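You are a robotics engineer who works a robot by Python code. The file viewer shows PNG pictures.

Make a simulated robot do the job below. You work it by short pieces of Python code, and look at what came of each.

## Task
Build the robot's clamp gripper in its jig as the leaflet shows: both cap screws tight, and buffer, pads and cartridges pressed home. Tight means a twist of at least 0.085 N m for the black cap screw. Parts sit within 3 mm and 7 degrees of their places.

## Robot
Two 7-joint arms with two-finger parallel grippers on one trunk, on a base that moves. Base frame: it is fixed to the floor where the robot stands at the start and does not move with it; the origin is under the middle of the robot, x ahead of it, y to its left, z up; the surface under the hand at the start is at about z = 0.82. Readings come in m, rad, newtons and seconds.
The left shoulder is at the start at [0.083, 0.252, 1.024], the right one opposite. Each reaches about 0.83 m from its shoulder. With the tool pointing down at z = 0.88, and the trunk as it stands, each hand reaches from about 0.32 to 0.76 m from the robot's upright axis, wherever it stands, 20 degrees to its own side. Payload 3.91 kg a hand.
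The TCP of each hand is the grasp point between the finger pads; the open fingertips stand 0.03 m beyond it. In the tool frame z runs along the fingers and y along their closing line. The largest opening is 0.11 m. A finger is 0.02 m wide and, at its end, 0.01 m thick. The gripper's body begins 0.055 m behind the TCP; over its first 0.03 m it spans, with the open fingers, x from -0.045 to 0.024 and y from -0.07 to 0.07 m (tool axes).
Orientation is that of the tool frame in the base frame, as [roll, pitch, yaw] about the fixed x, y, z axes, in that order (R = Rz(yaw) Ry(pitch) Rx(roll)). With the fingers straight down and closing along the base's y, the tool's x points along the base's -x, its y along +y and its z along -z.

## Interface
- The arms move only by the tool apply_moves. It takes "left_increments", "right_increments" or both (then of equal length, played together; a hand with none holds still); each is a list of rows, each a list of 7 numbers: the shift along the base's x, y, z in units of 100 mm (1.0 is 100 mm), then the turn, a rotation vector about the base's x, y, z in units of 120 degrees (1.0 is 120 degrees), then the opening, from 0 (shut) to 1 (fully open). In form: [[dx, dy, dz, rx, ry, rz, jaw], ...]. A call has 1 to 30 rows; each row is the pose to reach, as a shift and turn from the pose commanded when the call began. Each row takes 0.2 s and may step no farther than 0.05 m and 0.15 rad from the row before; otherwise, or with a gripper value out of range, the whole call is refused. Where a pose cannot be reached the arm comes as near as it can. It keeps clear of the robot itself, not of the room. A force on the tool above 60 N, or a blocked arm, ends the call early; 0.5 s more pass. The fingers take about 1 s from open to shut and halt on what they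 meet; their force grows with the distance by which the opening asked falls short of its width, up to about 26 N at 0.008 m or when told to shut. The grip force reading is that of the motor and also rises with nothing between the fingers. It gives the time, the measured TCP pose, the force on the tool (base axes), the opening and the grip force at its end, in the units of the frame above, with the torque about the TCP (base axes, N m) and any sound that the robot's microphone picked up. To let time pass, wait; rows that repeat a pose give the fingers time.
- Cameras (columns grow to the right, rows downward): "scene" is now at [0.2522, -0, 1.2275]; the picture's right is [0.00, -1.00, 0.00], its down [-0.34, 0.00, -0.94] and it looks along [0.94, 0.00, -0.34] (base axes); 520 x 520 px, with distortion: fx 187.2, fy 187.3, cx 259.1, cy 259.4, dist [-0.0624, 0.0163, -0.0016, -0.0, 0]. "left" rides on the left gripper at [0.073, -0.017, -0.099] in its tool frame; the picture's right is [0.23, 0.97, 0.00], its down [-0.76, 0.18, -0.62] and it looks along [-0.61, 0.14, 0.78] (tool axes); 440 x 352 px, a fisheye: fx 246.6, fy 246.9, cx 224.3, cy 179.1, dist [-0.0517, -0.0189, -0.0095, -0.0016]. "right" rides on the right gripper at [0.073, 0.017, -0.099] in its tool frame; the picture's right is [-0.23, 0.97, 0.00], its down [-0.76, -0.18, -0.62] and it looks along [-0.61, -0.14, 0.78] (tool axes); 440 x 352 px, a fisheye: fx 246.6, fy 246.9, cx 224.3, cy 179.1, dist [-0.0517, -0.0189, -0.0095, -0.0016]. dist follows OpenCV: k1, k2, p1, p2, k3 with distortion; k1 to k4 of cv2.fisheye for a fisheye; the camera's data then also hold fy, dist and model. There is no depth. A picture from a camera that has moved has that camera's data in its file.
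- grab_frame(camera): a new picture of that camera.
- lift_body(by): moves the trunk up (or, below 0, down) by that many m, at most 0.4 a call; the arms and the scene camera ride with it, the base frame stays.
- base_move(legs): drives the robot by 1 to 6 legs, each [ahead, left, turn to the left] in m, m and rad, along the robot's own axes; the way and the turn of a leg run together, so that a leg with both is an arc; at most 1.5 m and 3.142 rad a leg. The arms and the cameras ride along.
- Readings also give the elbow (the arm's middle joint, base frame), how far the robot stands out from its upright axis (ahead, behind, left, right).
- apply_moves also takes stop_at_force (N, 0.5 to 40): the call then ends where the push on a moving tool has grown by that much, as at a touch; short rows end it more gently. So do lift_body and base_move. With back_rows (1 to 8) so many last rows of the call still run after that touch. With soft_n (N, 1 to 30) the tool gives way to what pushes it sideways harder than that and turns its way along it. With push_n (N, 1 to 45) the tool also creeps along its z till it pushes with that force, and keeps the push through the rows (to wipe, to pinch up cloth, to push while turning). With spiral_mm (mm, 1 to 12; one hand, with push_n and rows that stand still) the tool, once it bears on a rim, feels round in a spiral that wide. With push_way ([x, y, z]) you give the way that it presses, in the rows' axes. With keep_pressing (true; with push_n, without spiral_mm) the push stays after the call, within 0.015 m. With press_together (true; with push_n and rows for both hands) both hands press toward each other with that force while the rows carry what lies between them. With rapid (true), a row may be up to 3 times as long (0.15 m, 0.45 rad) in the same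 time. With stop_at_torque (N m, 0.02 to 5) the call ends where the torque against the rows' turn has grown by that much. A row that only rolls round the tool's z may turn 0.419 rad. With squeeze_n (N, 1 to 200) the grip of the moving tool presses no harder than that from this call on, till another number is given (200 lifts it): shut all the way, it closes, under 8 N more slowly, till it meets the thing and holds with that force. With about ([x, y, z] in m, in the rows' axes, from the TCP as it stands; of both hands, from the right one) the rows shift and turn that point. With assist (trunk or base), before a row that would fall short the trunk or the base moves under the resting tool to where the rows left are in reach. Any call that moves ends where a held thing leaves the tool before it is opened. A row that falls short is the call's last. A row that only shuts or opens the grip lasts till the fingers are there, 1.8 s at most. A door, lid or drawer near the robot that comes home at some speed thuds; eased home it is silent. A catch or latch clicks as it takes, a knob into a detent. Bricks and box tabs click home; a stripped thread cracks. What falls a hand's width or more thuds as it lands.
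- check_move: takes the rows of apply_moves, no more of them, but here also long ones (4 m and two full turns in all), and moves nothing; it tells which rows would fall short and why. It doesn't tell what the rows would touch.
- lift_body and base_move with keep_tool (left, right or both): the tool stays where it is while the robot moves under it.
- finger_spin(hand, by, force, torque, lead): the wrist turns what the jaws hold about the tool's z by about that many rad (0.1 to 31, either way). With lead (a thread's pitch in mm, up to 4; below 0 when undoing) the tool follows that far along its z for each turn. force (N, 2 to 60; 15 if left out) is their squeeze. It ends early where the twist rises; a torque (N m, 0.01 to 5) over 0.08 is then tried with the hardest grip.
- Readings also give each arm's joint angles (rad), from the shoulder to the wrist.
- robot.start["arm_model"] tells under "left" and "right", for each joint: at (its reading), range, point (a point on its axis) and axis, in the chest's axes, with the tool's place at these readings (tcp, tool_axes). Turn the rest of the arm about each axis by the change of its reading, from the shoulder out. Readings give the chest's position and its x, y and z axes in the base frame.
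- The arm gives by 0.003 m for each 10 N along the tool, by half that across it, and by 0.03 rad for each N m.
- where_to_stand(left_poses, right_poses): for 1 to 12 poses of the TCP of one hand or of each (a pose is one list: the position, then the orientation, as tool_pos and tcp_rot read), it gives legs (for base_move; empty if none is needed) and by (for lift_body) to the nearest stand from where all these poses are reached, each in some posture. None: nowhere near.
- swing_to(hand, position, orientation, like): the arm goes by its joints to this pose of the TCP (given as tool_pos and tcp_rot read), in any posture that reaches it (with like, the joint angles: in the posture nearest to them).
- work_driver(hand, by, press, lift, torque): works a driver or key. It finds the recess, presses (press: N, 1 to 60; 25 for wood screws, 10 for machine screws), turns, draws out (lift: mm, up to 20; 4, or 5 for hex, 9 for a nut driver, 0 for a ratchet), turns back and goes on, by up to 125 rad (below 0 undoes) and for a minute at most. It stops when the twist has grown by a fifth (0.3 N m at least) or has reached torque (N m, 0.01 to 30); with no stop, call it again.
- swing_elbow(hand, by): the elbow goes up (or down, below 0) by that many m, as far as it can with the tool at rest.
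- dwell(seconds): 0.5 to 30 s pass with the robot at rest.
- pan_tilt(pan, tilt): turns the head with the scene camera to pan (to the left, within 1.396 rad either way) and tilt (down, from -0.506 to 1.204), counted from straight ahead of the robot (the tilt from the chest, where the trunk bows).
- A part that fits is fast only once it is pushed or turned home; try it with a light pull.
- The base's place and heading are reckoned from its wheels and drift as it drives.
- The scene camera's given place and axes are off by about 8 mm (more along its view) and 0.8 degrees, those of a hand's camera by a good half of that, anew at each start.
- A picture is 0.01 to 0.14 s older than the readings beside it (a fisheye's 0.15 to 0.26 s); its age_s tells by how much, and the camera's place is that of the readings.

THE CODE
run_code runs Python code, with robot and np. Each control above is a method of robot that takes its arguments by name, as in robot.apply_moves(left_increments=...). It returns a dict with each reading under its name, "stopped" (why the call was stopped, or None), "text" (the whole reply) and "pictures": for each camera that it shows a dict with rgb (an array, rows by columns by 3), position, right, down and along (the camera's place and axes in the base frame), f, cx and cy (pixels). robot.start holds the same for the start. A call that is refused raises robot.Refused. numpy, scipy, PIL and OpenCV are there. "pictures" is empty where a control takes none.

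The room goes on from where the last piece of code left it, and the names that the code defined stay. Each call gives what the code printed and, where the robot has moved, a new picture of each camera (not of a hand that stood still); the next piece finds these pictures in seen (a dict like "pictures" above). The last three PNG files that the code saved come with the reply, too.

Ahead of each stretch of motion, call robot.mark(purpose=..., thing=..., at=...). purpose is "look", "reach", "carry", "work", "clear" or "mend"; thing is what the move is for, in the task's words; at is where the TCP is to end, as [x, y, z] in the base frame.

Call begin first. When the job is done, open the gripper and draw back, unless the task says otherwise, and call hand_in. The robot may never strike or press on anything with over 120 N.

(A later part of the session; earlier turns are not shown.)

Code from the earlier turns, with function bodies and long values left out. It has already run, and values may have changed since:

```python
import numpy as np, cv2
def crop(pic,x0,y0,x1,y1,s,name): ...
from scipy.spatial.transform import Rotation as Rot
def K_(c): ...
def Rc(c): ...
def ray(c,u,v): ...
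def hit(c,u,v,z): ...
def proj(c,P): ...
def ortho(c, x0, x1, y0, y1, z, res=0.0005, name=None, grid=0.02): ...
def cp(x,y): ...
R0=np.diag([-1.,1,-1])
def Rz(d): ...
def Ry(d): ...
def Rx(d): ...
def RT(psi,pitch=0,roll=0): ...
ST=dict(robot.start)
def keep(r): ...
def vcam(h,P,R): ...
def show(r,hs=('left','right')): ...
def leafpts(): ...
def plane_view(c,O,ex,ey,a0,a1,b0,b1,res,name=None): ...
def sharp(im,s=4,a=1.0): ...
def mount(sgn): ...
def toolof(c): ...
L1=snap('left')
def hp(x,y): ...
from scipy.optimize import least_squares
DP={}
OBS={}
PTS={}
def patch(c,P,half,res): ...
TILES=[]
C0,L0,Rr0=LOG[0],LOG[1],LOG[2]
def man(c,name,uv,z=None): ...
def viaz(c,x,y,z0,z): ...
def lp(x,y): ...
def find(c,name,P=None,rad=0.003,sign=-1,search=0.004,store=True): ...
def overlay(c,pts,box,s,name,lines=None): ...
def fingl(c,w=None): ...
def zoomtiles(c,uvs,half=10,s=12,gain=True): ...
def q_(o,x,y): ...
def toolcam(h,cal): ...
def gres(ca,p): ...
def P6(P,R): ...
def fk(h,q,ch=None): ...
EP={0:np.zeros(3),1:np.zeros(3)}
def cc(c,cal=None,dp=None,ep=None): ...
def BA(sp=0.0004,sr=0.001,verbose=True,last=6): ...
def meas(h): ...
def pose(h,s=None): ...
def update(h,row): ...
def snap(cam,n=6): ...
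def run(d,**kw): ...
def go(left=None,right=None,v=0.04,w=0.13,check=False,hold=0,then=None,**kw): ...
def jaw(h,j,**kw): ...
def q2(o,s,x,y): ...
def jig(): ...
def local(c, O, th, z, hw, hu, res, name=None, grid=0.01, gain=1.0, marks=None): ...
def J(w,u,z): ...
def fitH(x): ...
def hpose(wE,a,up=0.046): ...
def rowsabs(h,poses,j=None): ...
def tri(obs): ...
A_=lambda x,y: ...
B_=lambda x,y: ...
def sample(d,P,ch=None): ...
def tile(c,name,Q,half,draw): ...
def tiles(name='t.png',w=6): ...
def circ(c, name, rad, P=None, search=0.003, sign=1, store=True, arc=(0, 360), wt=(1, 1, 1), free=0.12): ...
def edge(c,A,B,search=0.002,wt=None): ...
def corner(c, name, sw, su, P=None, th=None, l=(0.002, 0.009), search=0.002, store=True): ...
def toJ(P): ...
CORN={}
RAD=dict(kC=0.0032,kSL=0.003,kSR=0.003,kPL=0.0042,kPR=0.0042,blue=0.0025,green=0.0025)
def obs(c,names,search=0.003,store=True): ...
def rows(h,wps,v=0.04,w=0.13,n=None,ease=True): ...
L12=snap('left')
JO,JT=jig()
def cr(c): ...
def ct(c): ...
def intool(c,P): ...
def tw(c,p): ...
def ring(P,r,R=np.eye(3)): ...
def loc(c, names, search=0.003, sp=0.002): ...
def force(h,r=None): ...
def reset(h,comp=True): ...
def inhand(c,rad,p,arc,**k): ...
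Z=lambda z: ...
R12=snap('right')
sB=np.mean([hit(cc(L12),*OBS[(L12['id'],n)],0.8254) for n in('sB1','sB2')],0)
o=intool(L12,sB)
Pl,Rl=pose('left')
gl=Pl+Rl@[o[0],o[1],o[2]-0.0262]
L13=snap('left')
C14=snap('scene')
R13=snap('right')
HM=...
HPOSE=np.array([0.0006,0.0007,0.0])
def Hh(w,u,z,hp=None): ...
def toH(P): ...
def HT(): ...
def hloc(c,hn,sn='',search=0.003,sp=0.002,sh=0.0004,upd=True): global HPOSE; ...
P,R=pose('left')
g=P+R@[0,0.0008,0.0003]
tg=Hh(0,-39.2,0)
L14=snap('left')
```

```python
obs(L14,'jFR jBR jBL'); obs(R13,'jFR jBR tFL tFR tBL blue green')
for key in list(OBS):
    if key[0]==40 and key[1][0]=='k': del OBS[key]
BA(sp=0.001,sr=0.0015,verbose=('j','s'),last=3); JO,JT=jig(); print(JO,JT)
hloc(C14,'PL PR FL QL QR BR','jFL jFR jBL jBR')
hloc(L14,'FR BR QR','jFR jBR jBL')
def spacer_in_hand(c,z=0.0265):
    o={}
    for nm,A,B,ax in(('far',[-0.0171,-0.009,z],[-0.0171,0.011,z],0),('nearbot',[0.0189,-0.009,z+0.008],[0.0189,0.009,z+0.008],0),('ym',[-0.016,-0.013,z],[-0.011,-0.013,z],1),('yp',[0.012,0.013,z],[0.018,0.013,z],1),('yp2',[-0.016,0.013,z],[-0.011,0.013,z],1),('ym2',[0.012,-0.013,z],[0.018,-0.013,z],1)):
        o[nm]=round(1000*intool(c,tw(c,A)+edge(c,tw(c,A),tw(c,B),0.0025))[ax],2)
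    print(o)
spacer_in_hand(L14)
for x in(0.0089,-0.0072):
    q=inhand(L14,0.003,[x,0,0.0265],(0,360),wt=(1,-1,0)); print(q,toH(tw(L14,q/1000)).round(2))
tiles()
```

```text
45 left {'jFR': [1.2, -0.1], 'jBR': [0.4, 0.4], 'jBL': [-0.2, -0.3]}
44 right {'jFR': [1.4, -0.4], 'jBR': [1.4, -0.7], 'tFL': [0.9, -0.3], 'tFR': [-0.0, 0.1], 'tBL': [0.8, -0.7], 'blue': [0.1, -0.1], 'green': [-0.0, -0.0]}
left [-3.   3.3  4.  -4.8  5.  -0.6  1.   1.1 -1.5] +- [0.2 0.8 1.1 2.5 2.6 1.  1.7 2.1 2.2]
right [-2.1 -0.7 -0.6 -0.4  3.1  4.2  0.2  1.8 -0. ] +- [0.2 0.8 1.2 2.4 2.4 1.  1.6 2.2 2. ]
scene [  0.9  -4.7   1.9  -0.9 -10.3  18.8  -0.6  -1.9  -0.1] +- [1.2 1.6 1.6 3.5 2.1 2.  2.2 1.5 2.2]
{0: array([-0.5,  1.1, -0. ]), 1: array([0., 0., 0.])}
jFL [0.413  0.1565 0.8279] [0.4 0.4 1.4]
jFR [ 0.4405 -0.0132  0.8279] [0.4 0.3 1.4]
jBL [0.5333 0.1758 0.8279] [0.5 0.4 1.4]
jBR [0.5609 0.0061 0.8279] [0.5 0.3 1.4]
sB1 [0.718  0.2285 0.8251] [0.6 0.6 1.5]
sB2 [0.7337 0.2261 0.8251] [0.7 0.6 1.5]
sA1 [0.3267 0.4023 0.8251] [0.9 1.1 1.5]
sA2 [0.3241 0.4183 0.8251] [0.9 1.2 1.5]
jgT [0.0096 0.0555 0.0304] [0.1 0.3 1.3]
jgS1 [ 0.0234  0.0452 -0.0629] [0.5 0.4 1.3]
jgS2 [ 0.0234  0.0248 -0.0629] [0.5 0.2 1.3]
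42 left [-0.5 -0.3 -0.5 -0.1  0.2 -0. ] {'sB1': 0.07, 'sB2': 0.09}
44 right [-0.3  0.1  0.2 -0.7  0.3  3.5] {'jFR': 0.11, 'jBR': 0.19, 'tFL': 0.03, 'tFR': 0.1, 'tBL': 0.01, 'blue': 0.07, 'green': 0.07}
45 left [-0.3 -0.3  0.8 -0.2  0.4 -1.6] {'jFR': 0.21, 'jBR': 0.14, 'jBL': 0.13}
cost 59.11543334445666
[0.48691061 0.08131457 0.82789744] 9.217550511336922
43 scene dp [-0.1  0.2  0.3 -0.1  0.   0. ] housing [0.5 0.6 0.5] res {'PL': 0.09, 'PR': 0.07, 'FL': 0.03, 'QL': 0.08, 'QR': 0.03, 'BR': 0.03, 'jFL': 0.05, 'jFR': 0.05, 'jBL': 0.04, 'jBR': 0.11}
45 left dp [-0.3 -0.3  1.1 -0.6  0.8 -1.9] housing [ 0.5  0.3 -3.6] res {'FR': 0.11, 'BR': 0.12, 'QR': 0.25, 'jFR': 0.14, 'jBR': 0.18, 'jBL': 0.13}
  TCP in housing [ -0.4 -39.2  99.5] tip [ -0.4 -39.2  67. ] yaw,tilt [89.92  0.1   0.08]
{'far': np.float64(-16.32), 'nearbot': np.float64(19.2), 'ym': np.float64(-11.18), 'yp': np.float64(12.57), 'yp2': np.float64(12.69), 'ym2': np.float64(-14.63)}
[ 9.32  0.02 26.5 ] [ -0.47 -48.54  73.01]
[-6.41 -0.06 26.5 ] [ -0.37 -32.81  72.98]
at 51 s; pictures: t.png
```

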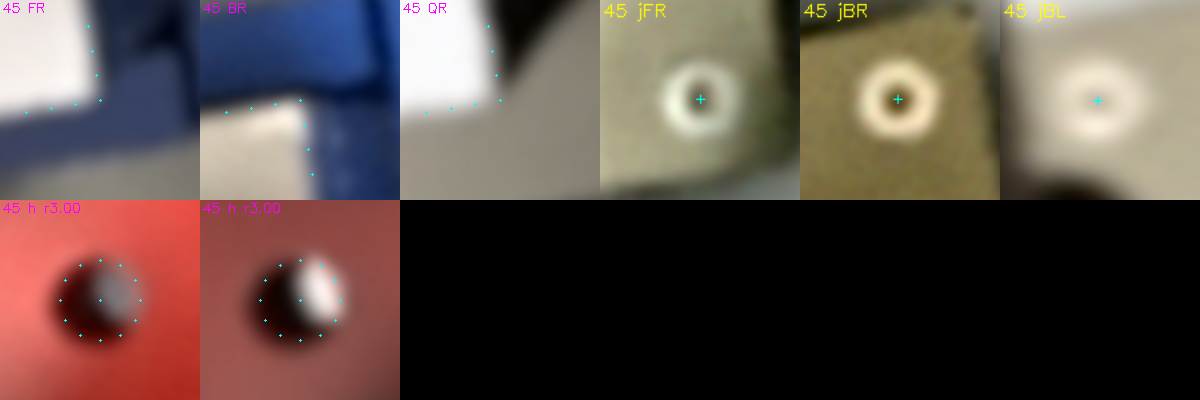

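```python
def lower(h,dw,du,ds,R=None,f=4,**k):
    P,R_=pose(h); g=P+Rz(HT())@[dw/1000,du/1000,0]
    r=run({h:rowsabs(h,[(g-[0,0,d/1000],R) for d in ds])},stop_at_force=f,**k); print('  went down',round((P[2]-meas(h)[0][2])*1000,1)); return r
r=lower('left',0.4,0.6,[2,4.5,7,10,14,18,21,22.5,23],RT(HT()+90))
L15=snap('left'); hloc(L15,'FR BR QR','jFR jBR'); spacer_in_hand(L15); TILES.clear()
crop(L15,130,20,360,220,5,'a.png')
```

```text
t 52.8 stopped: stopped in row 8 (left hand): the force on the tool changed by as much as was asked; the commanded pose now lies on the row's line, as far along as the tool got
left [0.4936 0.0422 0.9067] psi,pitch,roll [98.86 -0.09  0.19] F [-0.7, -0.2, 0.8] T [0.01, -0.01, -0.03] w 0.0256 grip 25.6 q [2.346, 0.384, -1.555, 1.895, -1.388, 1.592, 0.098]
  > left joints allow a turn about the tool's z of: [3.142, -2.967]
  > stopped in row 8 (left hand): the force on the tool changed by as much as was asked; the commanded pose now lies on the row's line, as far along as the tool got
  went down 19.2
47 left dp [ 0.6  0.9 -0.9  0.3 -0.6  0.6] housing [ 0.9  0.2 -5.1] res {'FR': 0.22, 'BR': 0.18, 'QR': 0.07, 'jFR': 0.05, 'jBR': 0.06}
  TCP in housing [  0.4 -39.1  78.4] tip [  0.3 -39.1  45.9] yaw,tilt [89.97  0.08  0.16]
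{'far': np.float64(-16.48), 'nearbot': np.float64(21.05), 'ym': np.float64(-11.19), 'yp': np.float64(12.87), 'yp2': np.float64(12.72), 'ym2': np.float64(-13.24)}
at 53 s; pictures: scene, left, a.png
```

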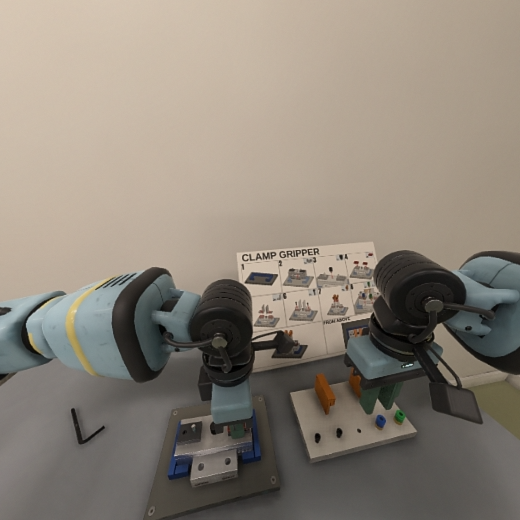

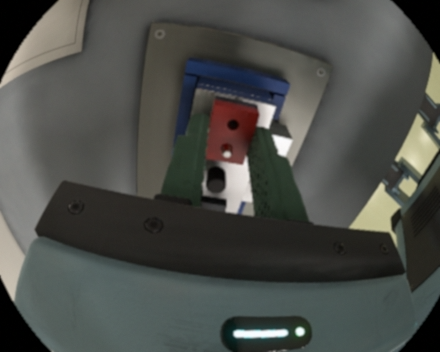

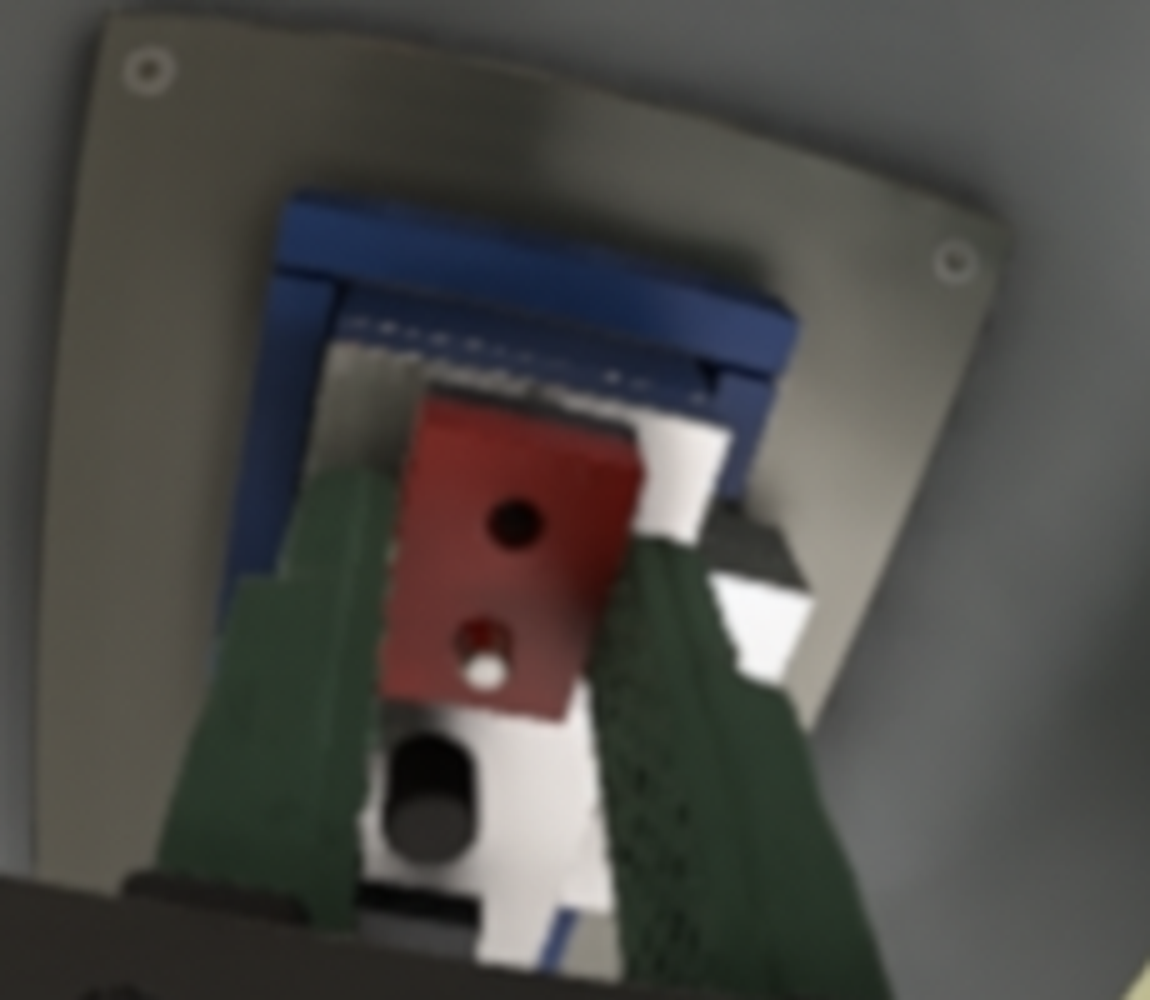

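```python
P,R=pose('left'); sA=(PTS['sA1']+PTS['sA2'])/2; dA=PTS['sA2']-PTS['sA1']; aA=np.degrees(np.arctan2(dA[1],dA[0])); print(sA,aA)
wp=[(P+[0,0,0.03],None,0.38,1.3),([0.42,0.24,0.955],RT(aA),0.4),([sA[0]+0.004,sA[1]-0.01,0.905],RT(aA),0.4),([sA[0],sA[1],0.878],RT(aA),0.4,1.2)]
go(left=wp+[([sA[0],sA[1],0.85],None,None)],check=True)
go(left=[([0.318,0.231,0.95],RT(94),None),([0.318,0.231,0.89],RT(94),None)],check=True)
```

```text
[0.32537421 0.41031085 0.82506386] 99.15876821960835
NOT MOVED 17 rows; left hand would fall short: row 15, 16, 17 (row 15: joint 4 at its end (1 is at the shoulder); short by 0.02 m and 0.0 rad; the last pose is in reach with the trunk moved by 0.05 m; with assist the robot looks for a place from which the rows are in reach)
NOT MOVED 14 rows; left hand would fall short: row 6, 7, 8, 9, 10, 11, 12, 13, 14 (row 6: joint 4 at its end (1 is at the shoulder); short by 0.01 m and 0.0 rad; the last pose is in reach with the trunk moved by -0.15 m; with assist the robot looks for a place from which the rows are in reach)
at 53 s; pictures: scene
```

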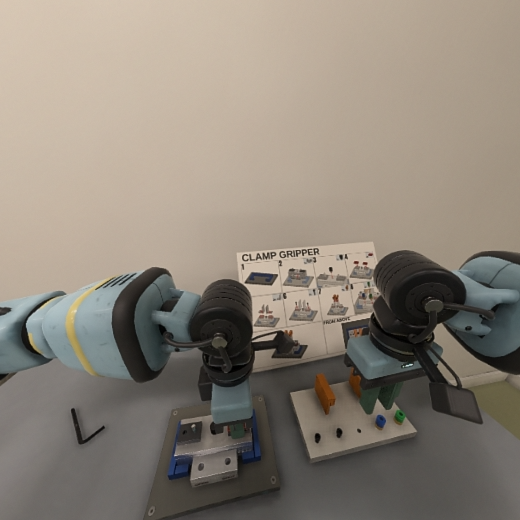

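```python
print(tri([(L0,lp(180,131)),(L1,(360,1))]),tri([(L0,lp(373,186)),(L1,(387,16))]))
P,R=pose('left')
robot.mark(purpose='clear',thing='spacer',at=(P+[0,0,0.04]).tolist())
r=run({'left':rowsabs('left',[(P,None,0.33),(P+[0,0,0.012],None,0.38),(P+[0,0,0.03],None,0.4),(P+[0,0,0.04],None,0.4)])})
C16=snap('scene')
robot.mark(purpose='reach',thing='spacer',at=[sA[0],sA[1],0.852])
r=keep(robot.base_move(legs=[[-0.11,0,0]],keep_tool='right')); reset('left'); reset('right'); show(r); print(ST['robot x, y, heading'])
C17=snap('scene'); R14=snap('right'); L16=snap('left')
TILES.clear(); obs(C17,'jFL jFR jBL jBR',0.006,store=False); obs(R14,'jFR jBR blue green',0.006,store=False); tiles()
local(C16,Hh(0,0,0),HT(),0.8274+0.052,0.05,0.07,0.00012,'a.png',gain=1.4);
```

```text
(array([0.32092413, 0.21290978, 0.8787292 ]), [2.94, 2.94]) (array([0.31581632, 0.25077023, 0.88082601]), [1.08, 1.08])
   left read-aim mm [ 0.3  0.4 -0.9] [ 0.   1.1 -0.6] deg [-0.21 -0.12  0.52]
t 54.2 stopped: None
left [0.4937 0.0426 0.9463] psi,pitch,roll [99.11 -0.2   0.16] F [-0.5, 0.1, 0.2] T [0.04, 0.02, 0.04] w 0.0451 grip 0.0 q [2.402, 0.379, -1.501, 1.864, -1.316, 1.653, 0.094]
  > left joints allow a turn about the tool's z of: [3.142, -3.142]
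t 57.1 stopped: None
left [0.3863 0.0439 0.9458] psi,pitch,roll [99.41 -0.25  0.09] F [0.4, -0.4, 0.2] T [0.0, 0.0, -0.02] w 0.0451 grip 0.0 q [2.402, 0.379, -1.501, 1.864, -1.316, 1.653, 0.096]
right [ 0.4963 -0.1799  0.9386] psi,pitch,roll [ 9.57 -0.44 -0.25] F [0.3, -0.2, 1.0] T [0.03, 0.06, 0.0] w 0.023 grip 0.1 q [2.276, 0.607, -1.414, 1.602, -1.473, 1.792, -2.295]
[-0.0581, -0.0014, -0.003]
49 scene {'jFL': [1.8, -0.1], 'jFR': [1.9, -0.1], 'jBL': [1.2, 2.3], 'jBR': [2.1, -0.3]}
50 right {'jFR': [1.4, -1.5], 'jBR': [-0.1, -1.5], 'blue': [1.3, 0.9], 'green': [1.3, 1.4]}
at 57 s; pictures: scene, left, t.png, a.png
```

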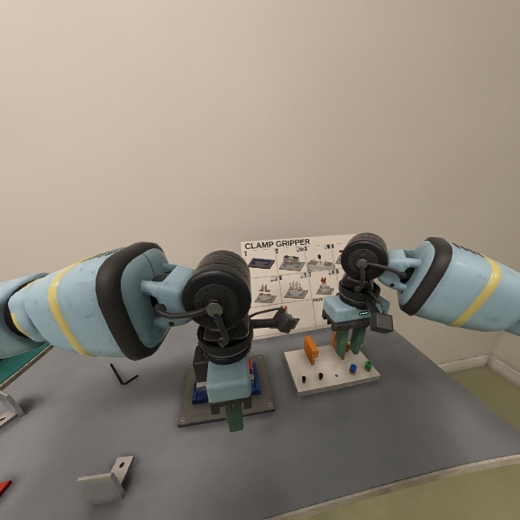

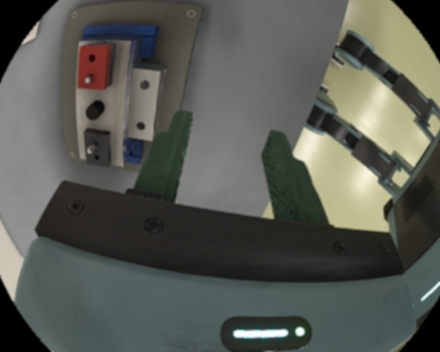

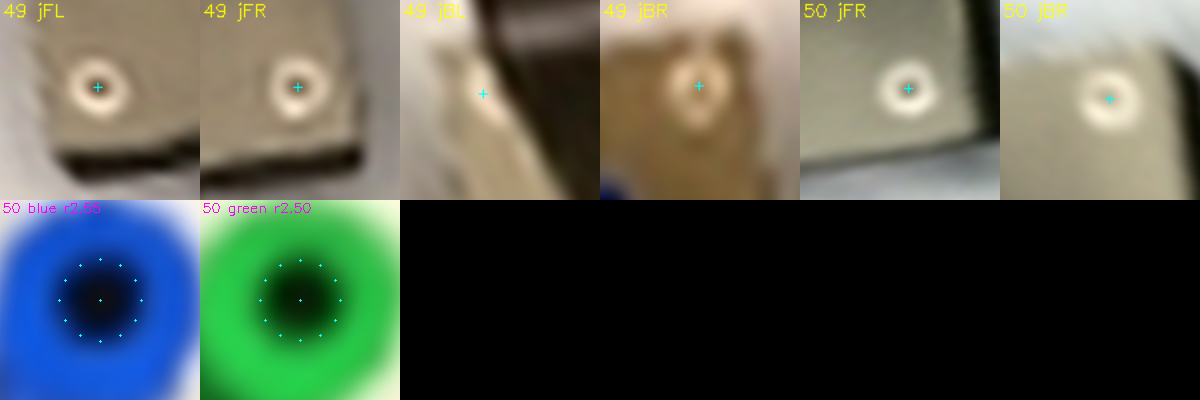

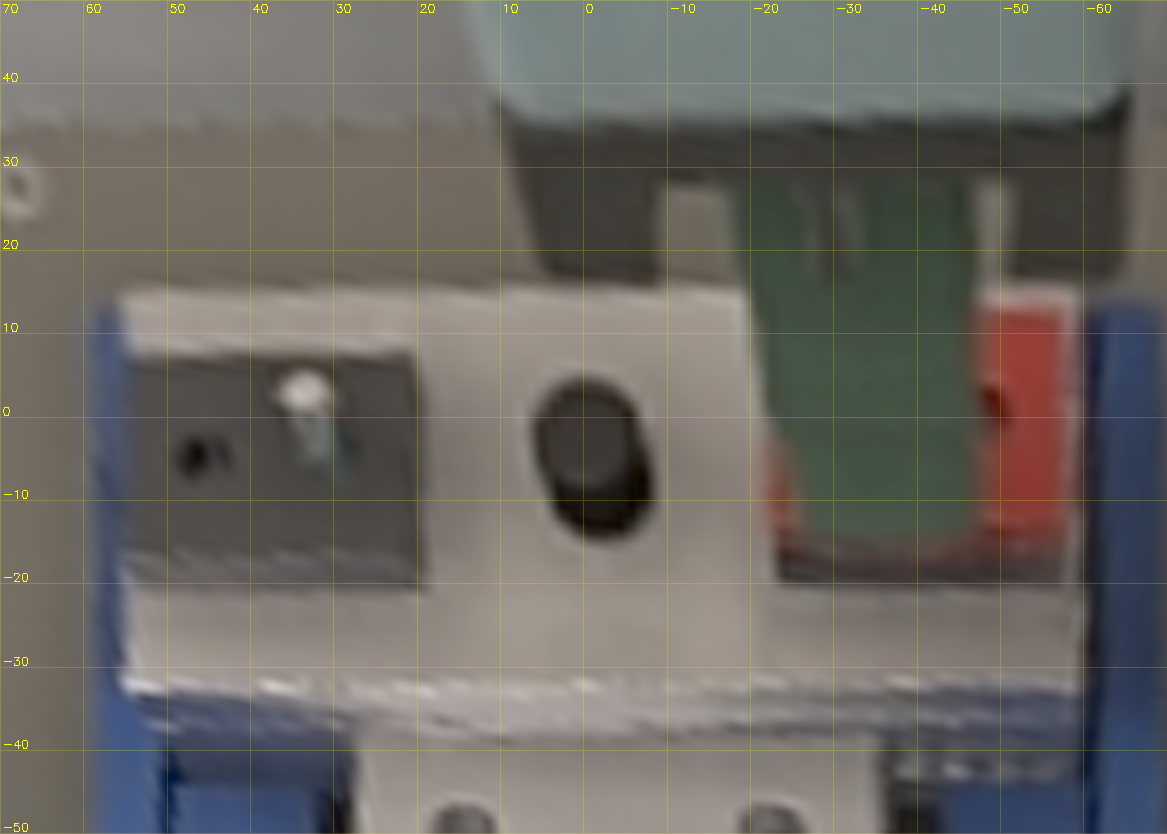

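```python
EP[2]=np.zeros(3); EPN=2
for c in(C17,R14,L16): c['ep']=2
obs(C17,'jFL jFR jBR',0.005); obs(R14,'jFR jBR blue green',0.005); obs(L16,'jFR jBR jBL',0.005); obs(C17,'fA2',0.005); tiles()
BA(sp=0.001,sr=0.002,verbose=('j','sA','f'),last=3); JO,JT=jig(); print(JO,JT)
hloc(L16,'PL PR SL FL QL QR','jFR jBR jBL'); TILES.clear()
sA=(PTS['sA1']+PTS['sA2'])/2
r=go(left=[([0.36,0.24,0.95],RT(aA),0.4),([sA[0]+0.003,sA[1]-0.012,0.915],RT(aA),0.4),([sA[0],sA[1],0.875],RT(aA),0.4,1.5)])
L17=snap('left'); C18=snap('scene'); obs(L17,'sA1 sA2',0.005)
q=[intool(L17,hit(cc(L17),*OBS[(L17['id'],n)],0.8251)) for n in('sA1','sA2')]; print(q)
crop(C18,60,440,150,515,10,'a.png')
```

```text
49 scene {'jFL': [1.8, -0.1], 'jFR': [1.9, -0.1], 'jBR': [2.1, -0.3]}
50 right {'jFR': [1.4, -1.5], 'jBR': [-0.1, -1.5], 'blue': [1.3, 0.9], 'green': [1.3, 1.4]}
51 left {'jFR': [2.2, -0.3], 'jBR': [2.4, 0.1], 'jBL': [2.2, -0.8]}
49 scene {'fA2': [1.6, -0.6]}
left [-2.9  3.2  4.1 -6.1  4.2 -0.7  1.   0.6 -0.7] +- [0.2 0.8 1.2 2.5 2.5 1.  1.6 2.  2.1]
right [-2.2 -0.8 -0.4 -0.9  3.3  4.3  0.1  1.7  0.1] +- [0.2 0.8 1.2 2.5 2.4 1.  1.6 2.2 2. ]
scene [  1.1  -4.5   2.   -1.  -10.4  19.2  -0.3  -1.8  -0. ] +- [1.1 1.6 1.6 3.4 2.1 2.1 2.2 1.4 2.2]
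{0: array([1.4, 1.6, 0.8]), 1: array([2. , 0.5, 0.7]), 2: array([0., 0., 0.])}
jFL [0.4149 0.1569 0.8277] [0.8 0.8 1.4]
jFR [ 0.4426 -0.0127  0.8276] [0.7 0.7 1.4]
jBL [0.5353 0.1764 0.8277] [0.8 0.9 1.4]
jBR [0.5629 0.0067 0.8277] [0.8 0.8 1.4]
fA1 [0.3345 0.2325 0.8245] [0.9 1.  1.6]
fA2 [0.3504 0.2337 0.8245] [0.9 1.  1.6]
sA1 [0.3283 0.4026 0.8249] [1.2 1.4 1.5]
sA2 [0.3257 0.4185 0.8249] [1.3 1.4 1.6]
jgT [0.0096 0.0554 0.0304] [0.1 0.3 1.4]
jgS1 [ 0.0234  0.0451 -0.0628] [0.5 0.4 1.3]
jgS2 [ 0.0234  0.0247 -0.0628] [0.5 0.2 1.3]
49 scene [0.  0.1 0.1 0.4 0.1 0.1] {'jFL': 0.08, 'jFR': 0.05, 'jBR': 0.09, 'fA2': 0.08}
50 right [-0.  -0.3  2.   0.8 -0.6 -0.6] {'jFR': 0.06, 'jBR': 0.09, 'blue': 0.04, 'green': 0.04}
51 left [-0.1  0.1  0.1  0.7  0.4  0.4] {'jFR': 0.16, 'jBR': 0.25, 'jBL': 0.23}
cost 59.06163105990004
[0.48894163 0.08182533 0.82767081] 9.246519789203104
51 left dp [-0.1  0.1  0.   0.9  0.4  0. ] housing [0.7 0.3 0.4] res {'PL': 0.24, 'PR': 0.14, 'SL': 0.05, 'FL': 0.1, 'QL': 0.35, 'QR': 0.1, 'jFR': 0.13, 'jBR': 0.24, 'jBL': 0.31}
  TCP in housing [-108.3  -21.1  118.5] tip [-108.3  -21.2   86. ] yaw,tilt [90.14  0.2   0.1 ]
   left read-aim mm [ 0.7 -0.5  1.6] [-0.   0.4  1.8] deg [0.1  0.02 0.16]
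t 60.0 stopped: None
left [0.3272 0.4105 0.876 ] psi,pitch,roll [99.25  0.06  0.  ] F [-0.1, -0.3, -0.4] T [-0.01, 0.0, 0.01] w 0.0451 grip 0.1 q [2.227, 1.517, -1.499, 2.206, -1.492, 1.674, -0.716]
  > left joints allow a turn about the tool's z of: [2.269, -3.665]
52 left {'sA1': [0.0, -1.7], 'sA2': [0.0, -1.9]}
[array([0.00987119, 0.00014159, 0.05084356]), array([-0.00607589,  0.00015052,  0.05085998])]
at 60 s; pictures: scene, left, t.png, a.png
```

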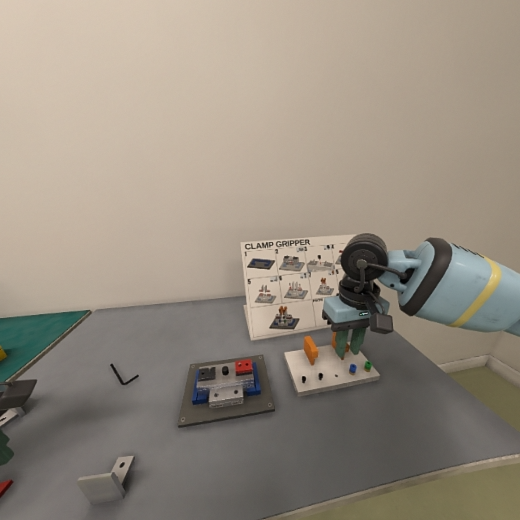

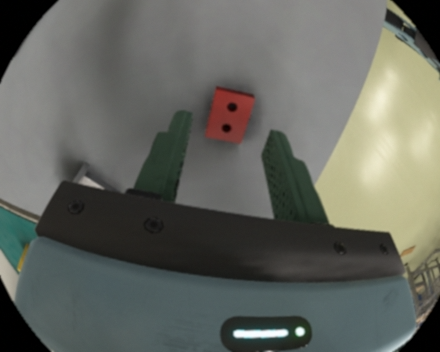

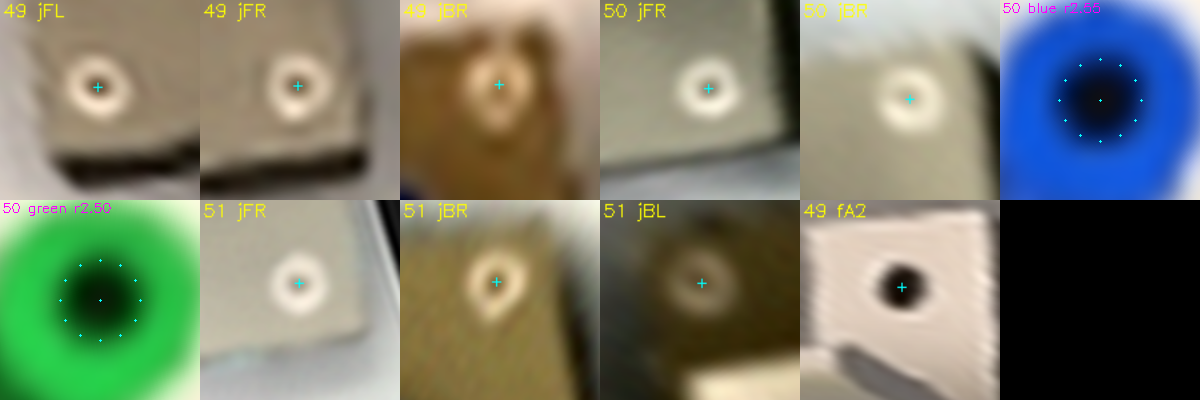

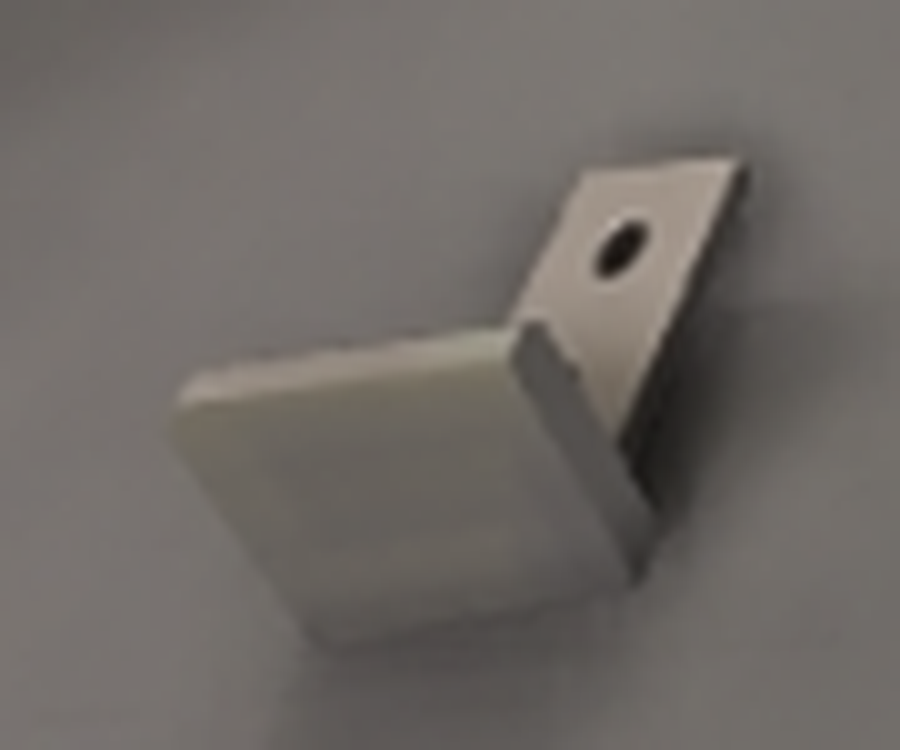

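```python
P,R=pose('left'); g=P+R@[0.0019,0.00015,0.0244]
r=run({'left':rowsabs('left',[(P+(g-P)*0.4,None,0.39),(P+(g-P)*0.85,None,0.37),(g,None,0.34),(g,None,0.0)])})
tg=Hh(0,40,0); tg[2]=0.9255
robot.mark(purpose='carry',thing='spacer',at=[tg[0],tg[1],0.906])
r=go(left=[(g+[0,0,0.025],None,None,1.2),([0.385,0.33,0.935],None,None),(tg+[-0.006,0.012,0.018],RT(HT()+90),None),(tg,RT(HT()+90),None,1.2)])
L18=snap('left'); C19=snap('scene')
crop(L18,130,0,360,220,5,'a.png')
```

```text
left read-aim mm [-0.5 -0.6 -0.5] [-0.3  0.3 -0.9] deg [0.07 0.01 0.18]
t 61.4 stopped: None
left [0.3272 0.4086 0.8513] psi,pitch,roll [99.32  0.08  0.  ] F [0.1, 0.0, 0.0] T [0.0, 0.0, -0.02] w 0.0256 grip 26.1 q [2.173, 1.517, -1.527, 2.218, -1.545, 1.609, -0.709]
  > left joints allow a turn about the tool's z of: [2.269, -3.665]
   left read-aim mm [ 0.  -1.6 -1.3] [ 1.  -0.  -0.6] deg [0.18 0.01 0.11]
t 64.5 stopped: None
left [0.4834 0.1214 0.9251] psi,pitch,roll [99.32  0.08 -0.01] F [-0.1, 0.3, -1.1] T [-0.01, -0.01, -0.02] w 0.0254 grip 25.3 q [2.328, 0.499, -1.525, 1.621, -1.426, 1.686, -0.274]
  > left joints allow a turn about the tool's z of: [2.618, -3.316]
at 65 s; pictures: scene, left, a.png
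```

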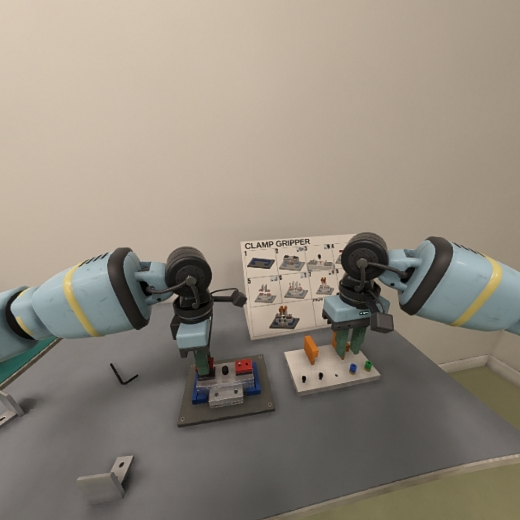

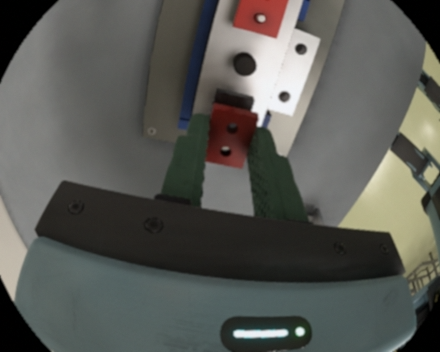

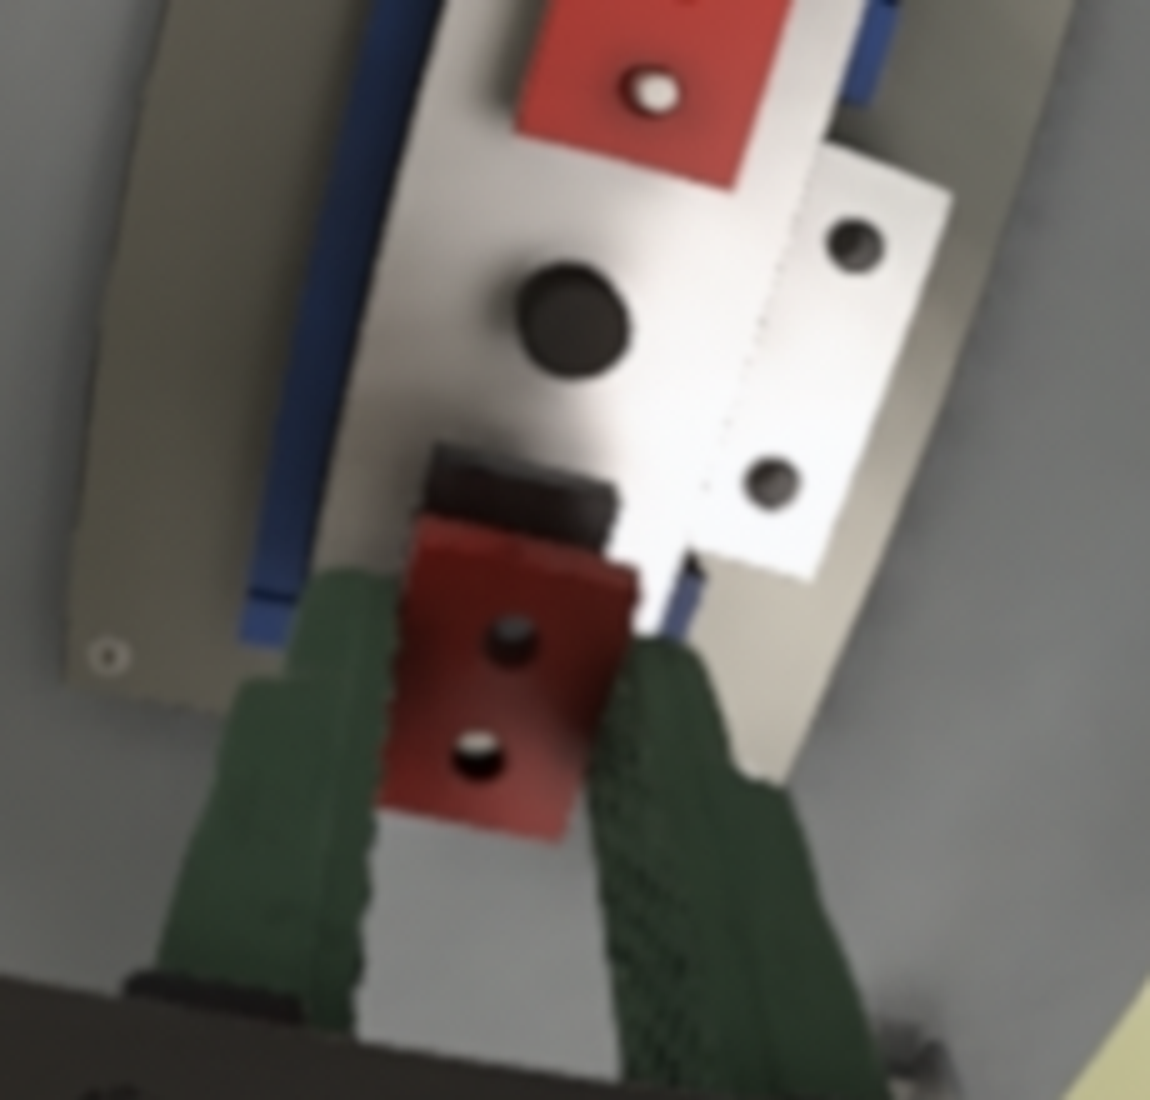

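```python
hloc(L18,'PL PR QL QR NR','jBL'); spacer_in_hand(L18,0.026)
for x in(0.008,-0.008):
    q=inhand(L18,0.003,[x,0,0.026],(0,360),wt=(1,-1,0)); print(q,toH(tw(L18,q/1000)).round(2))
print('buffer',toH(circ(L18,'b',0.007,Hh(0,0,48),store=False,arc=(-20,200))))
tiles(); local(L18,Hh(0,0,0),HT(),0.8274+0.044,0.05,0.07,0.00012,'a.png',gain=1.4);
```

```text
54 left dp [ 0.2 -0.2 -0.1 -0.3  0.1  0.6] housing [ 0.3  0.2 -1.2] res {'PL': 0.04, 'PR': 0.17, 'QL': 0.42, 'QR': 0.26, 'NR': 0.09, 'jBL': 0.13}
  TCP in housing [ 0.6 39.5 97.6] tip [ 0.6 39.5 65.1] yaw,tilt [90.18 -0.07  0.  ]
{'far': np.float64(-18.84), 'nearbot': np.float64(16.85), 'ym': np.float64(-10.9), 'yp': np.float64(12.57), 'yp2': np.float64(14.92), 'ym2': np.float64(-12.7)}
[ 7.09  0.11 26.  ] [ 0.5  32.4  71.59]
[-8.8   0.03 26.  ] [ 0.53 48.29 71.61]
buffer [ 0.2156982  -0.32489022 48.        ]
at 65 s; pictures: t.png, a.png
```

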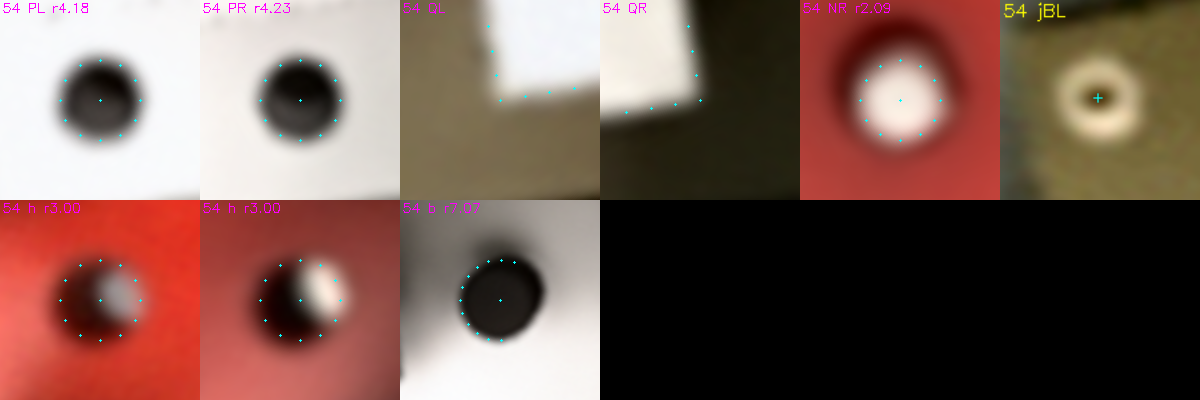

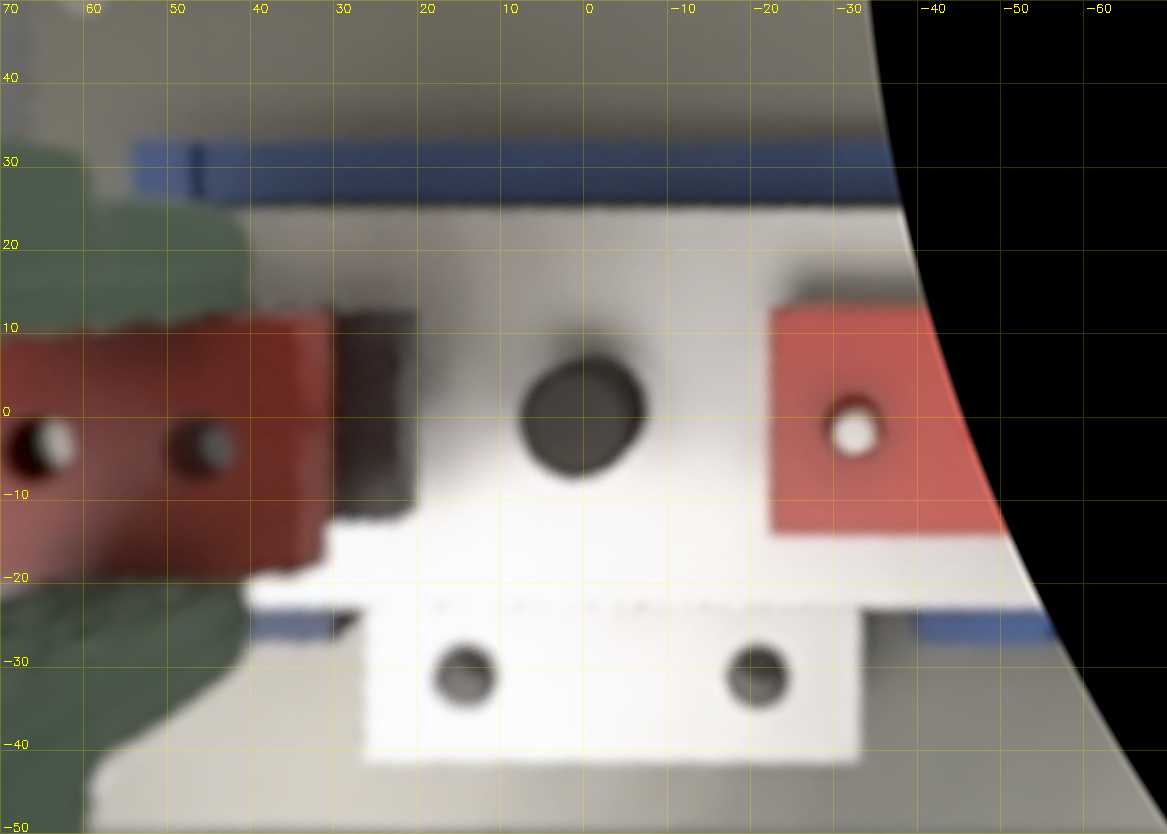

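```python
r=lower('left',-0.5,-0.4,[1.5,4,6.5,10,14,17.5,19.5,21,21.5],RT(HT()+90))
L19=snap('left'); hloc(L19,'PL PR QR',''); TILES.clear()
crop(L19,130,0,360,220,5,'a.png')
```

```text
t 66.8 stopped: stopped in row 9 (left hand): the force on the tool changed by as much as was asked; the commanded pose now lies on the row's line, as far along as the tool got
left [0.4829 0.1214 0.9053] psi,pitch,roll [98.85  0.09 -0.09] F [-0.2, -0.8, 0.1] T [0.02, 0.04, -0.01] w 0.0254 grip 25.2 q [2.297, 0.504, -1.538, 1.639, -1.454, 1.658, -0.274]
  > left joints allow a turn about the tool's z of: [2.618, -3.316]
  > stopped in row 9 (left hand): the force on the tool changed by as much as was asked; the commanded pose now lies on the row's line, as far along as the tool got
  went down 19.8
56 left dp [ 0.8 -0.5  0.6 -0.  -0.1  0.3] housing [ 0.3  0.2 -4.5] res {'PL': 0.04, 'PR': 0.1, 'QR': 0.1}
  TCP in housing [ 0.6 39.1 78.5] tip [ 0.6 39.2 46. ] yaw,tilt [89.88 -0.09 -0.09]
at 67 s; pictures: scene, left, a.png
```

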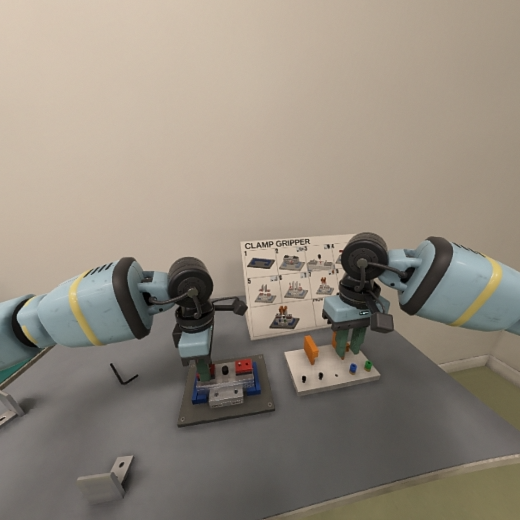

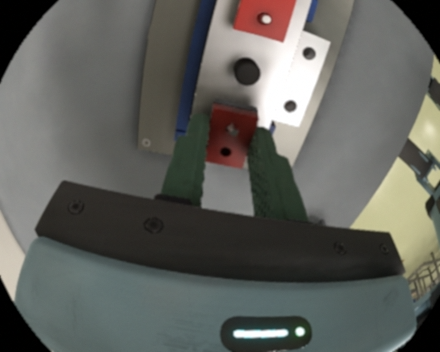

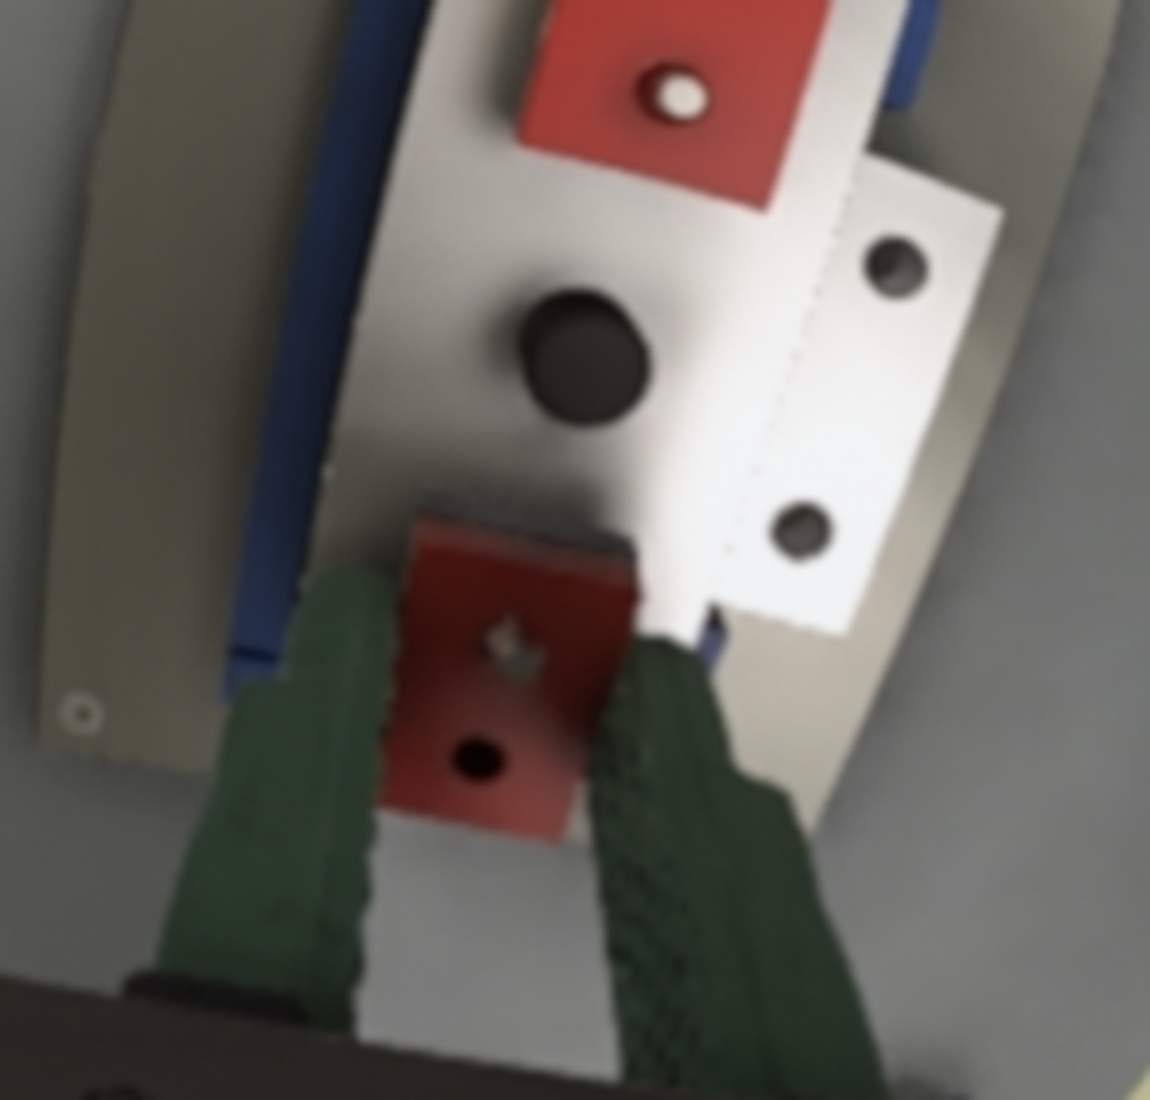

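```python
HPOSE[2]=-0.002
F_=lambda x,y:q2((60,440),10,x,y); d=cc(C18)
dF=PTS['fA2']-PTS['fA1']; aF=np.degrees(np.arctan2(dF[1],dF[0])); print(aF)
fl=lambda P:(Rz(-aF)@(P-PTS['fA1']*[1,1,0])*1000).round(1)
for q in[(640,585),(662,518),(315,650),(749,177)]: print('bot',fl(hit(d,*F_(*q),0.817)))
for q in[(585,170),(742,157)]: print('foot',fl(hit(d,*F_(*q),0.8245)))
for z in(0.875,0.88,0.885):
    print([fl(hit(d,*F_(*q),z)) for q in[(172,412),(190,375),(508,360),(537,318)]])
for n in('fB1','fB2'): PTS[n]=hit(cc(L0),*OBS[(1,n)],0.8248); print(PTS[n])
```

```text
4.051756110082242
bot [-16.8 -22.7 817. ]
bot [-10.8 -21.8 817. ]
bot [-17.6  20.3 817. ]
bot [ 26.4 -12.7 817. ]
foot [ 26.1  11.9 824.5]
foot [ 25.9 -13.8 824.5]
[array([-15. ,  22.6, 875. ]), array([-11.9,  23.3, 875. ]), array([-14.7, -19.4, 875. ]), array([-11. , -20.5, 875. ])]
[array([-17. ,  19.2, 880. ]), array([-13.9,  19.9, 880. ]), array([-16.7, -22.2, 880. ]), array([-13. , -23.4, 880. ])]
[array([-18.9,  15.8, 885. ]), array([-15.9,  16.4, 885. ]), array([-18.6, -25. , 885. ]), array([-15. , -26.2, 885. ])]
[0.4191078  0.52065519 0.8248    ]
[0.40386292 0.52534264 0.8248    ]
at 67 s; pictures: none, as the robot has not moved
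```

```python
bA=PTS['fA1']*[1,1,0]+Rz(aF)@[-0.014,0,0]
P,R=pose('left')
robot.mark(purpose='clear',thing='spacer',at=(P+[0,0,0.025]).tolist())
r=jaw('left',0.32)
robot.mark(purpose='reach',thing='L finger',at=[bA[0],bA[1],0.8805])
r=go(left=[(P+[0,0,0.025],None,0.33,1.2),(bA+[0.02,-0.012,0.945],RT(aF+90),0.27),(bA+[0,0,0.92],RT(aF+90),0.24,1.2)])
L20=snap('left'); C20=snap('scene')
RAD.update(fA1=0.003,fA2=0.003,fB1=0.003,fB2=0.003)
local(L20,L20['tp'],aF+90,0.8248,0.05,0.05,0.0001,'a.png',gain=1.2); local(L20,L20['tp'],aF+90,0.877,0.05,0.05,0.0001,'b.png',gain=1.2);
```

```text
left read-aim mm [-0.1  0.3 -0.9] [0.7 2.1 0.3] deg [ 0.04  0.07 -0.01]
t 67.4 stopped: None
left [0.483  0.1219 0.9051] psi,pitch,roll [98.85  0.12 -0.06] F [-0.6, -0.6, -0.6] T [-0.01, -0.01, 0.02] w 0.0354 grip 0.0 q [2.297, 0.508, -1.538, 1.641, -1.456, 1.658, -0.276]
  > left_mean force: [0.16, -0.53, -0.04]
  > right_mean force: [-0.04, 0.3, -0.05]
  > left joints allow a turn about the tool's z of: [2.618, -3.316]
   left read-aim mm [-1.6 -0.4  1.3] [-1.8  1.2  0.1] deg [-0.35 -0.08  0.08]
t 69.7 stopped: None
left [0.3197 0.2317 0.9203] psi,pitch,roll [94.09 -0.17 -0.02] F [0.0, -1.0, 0.2] T [0.01, -0.01, -0.03] w 0.0273 grip 0.0 q [2.34, 1.026, -1.443, 2.339, -1.316, 1.696, -0.166]
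  > left joints allow a turn about the tool's z of: [2.793, -3.142]
at 70 s; pictures: scene, left, a.png, b.png
```

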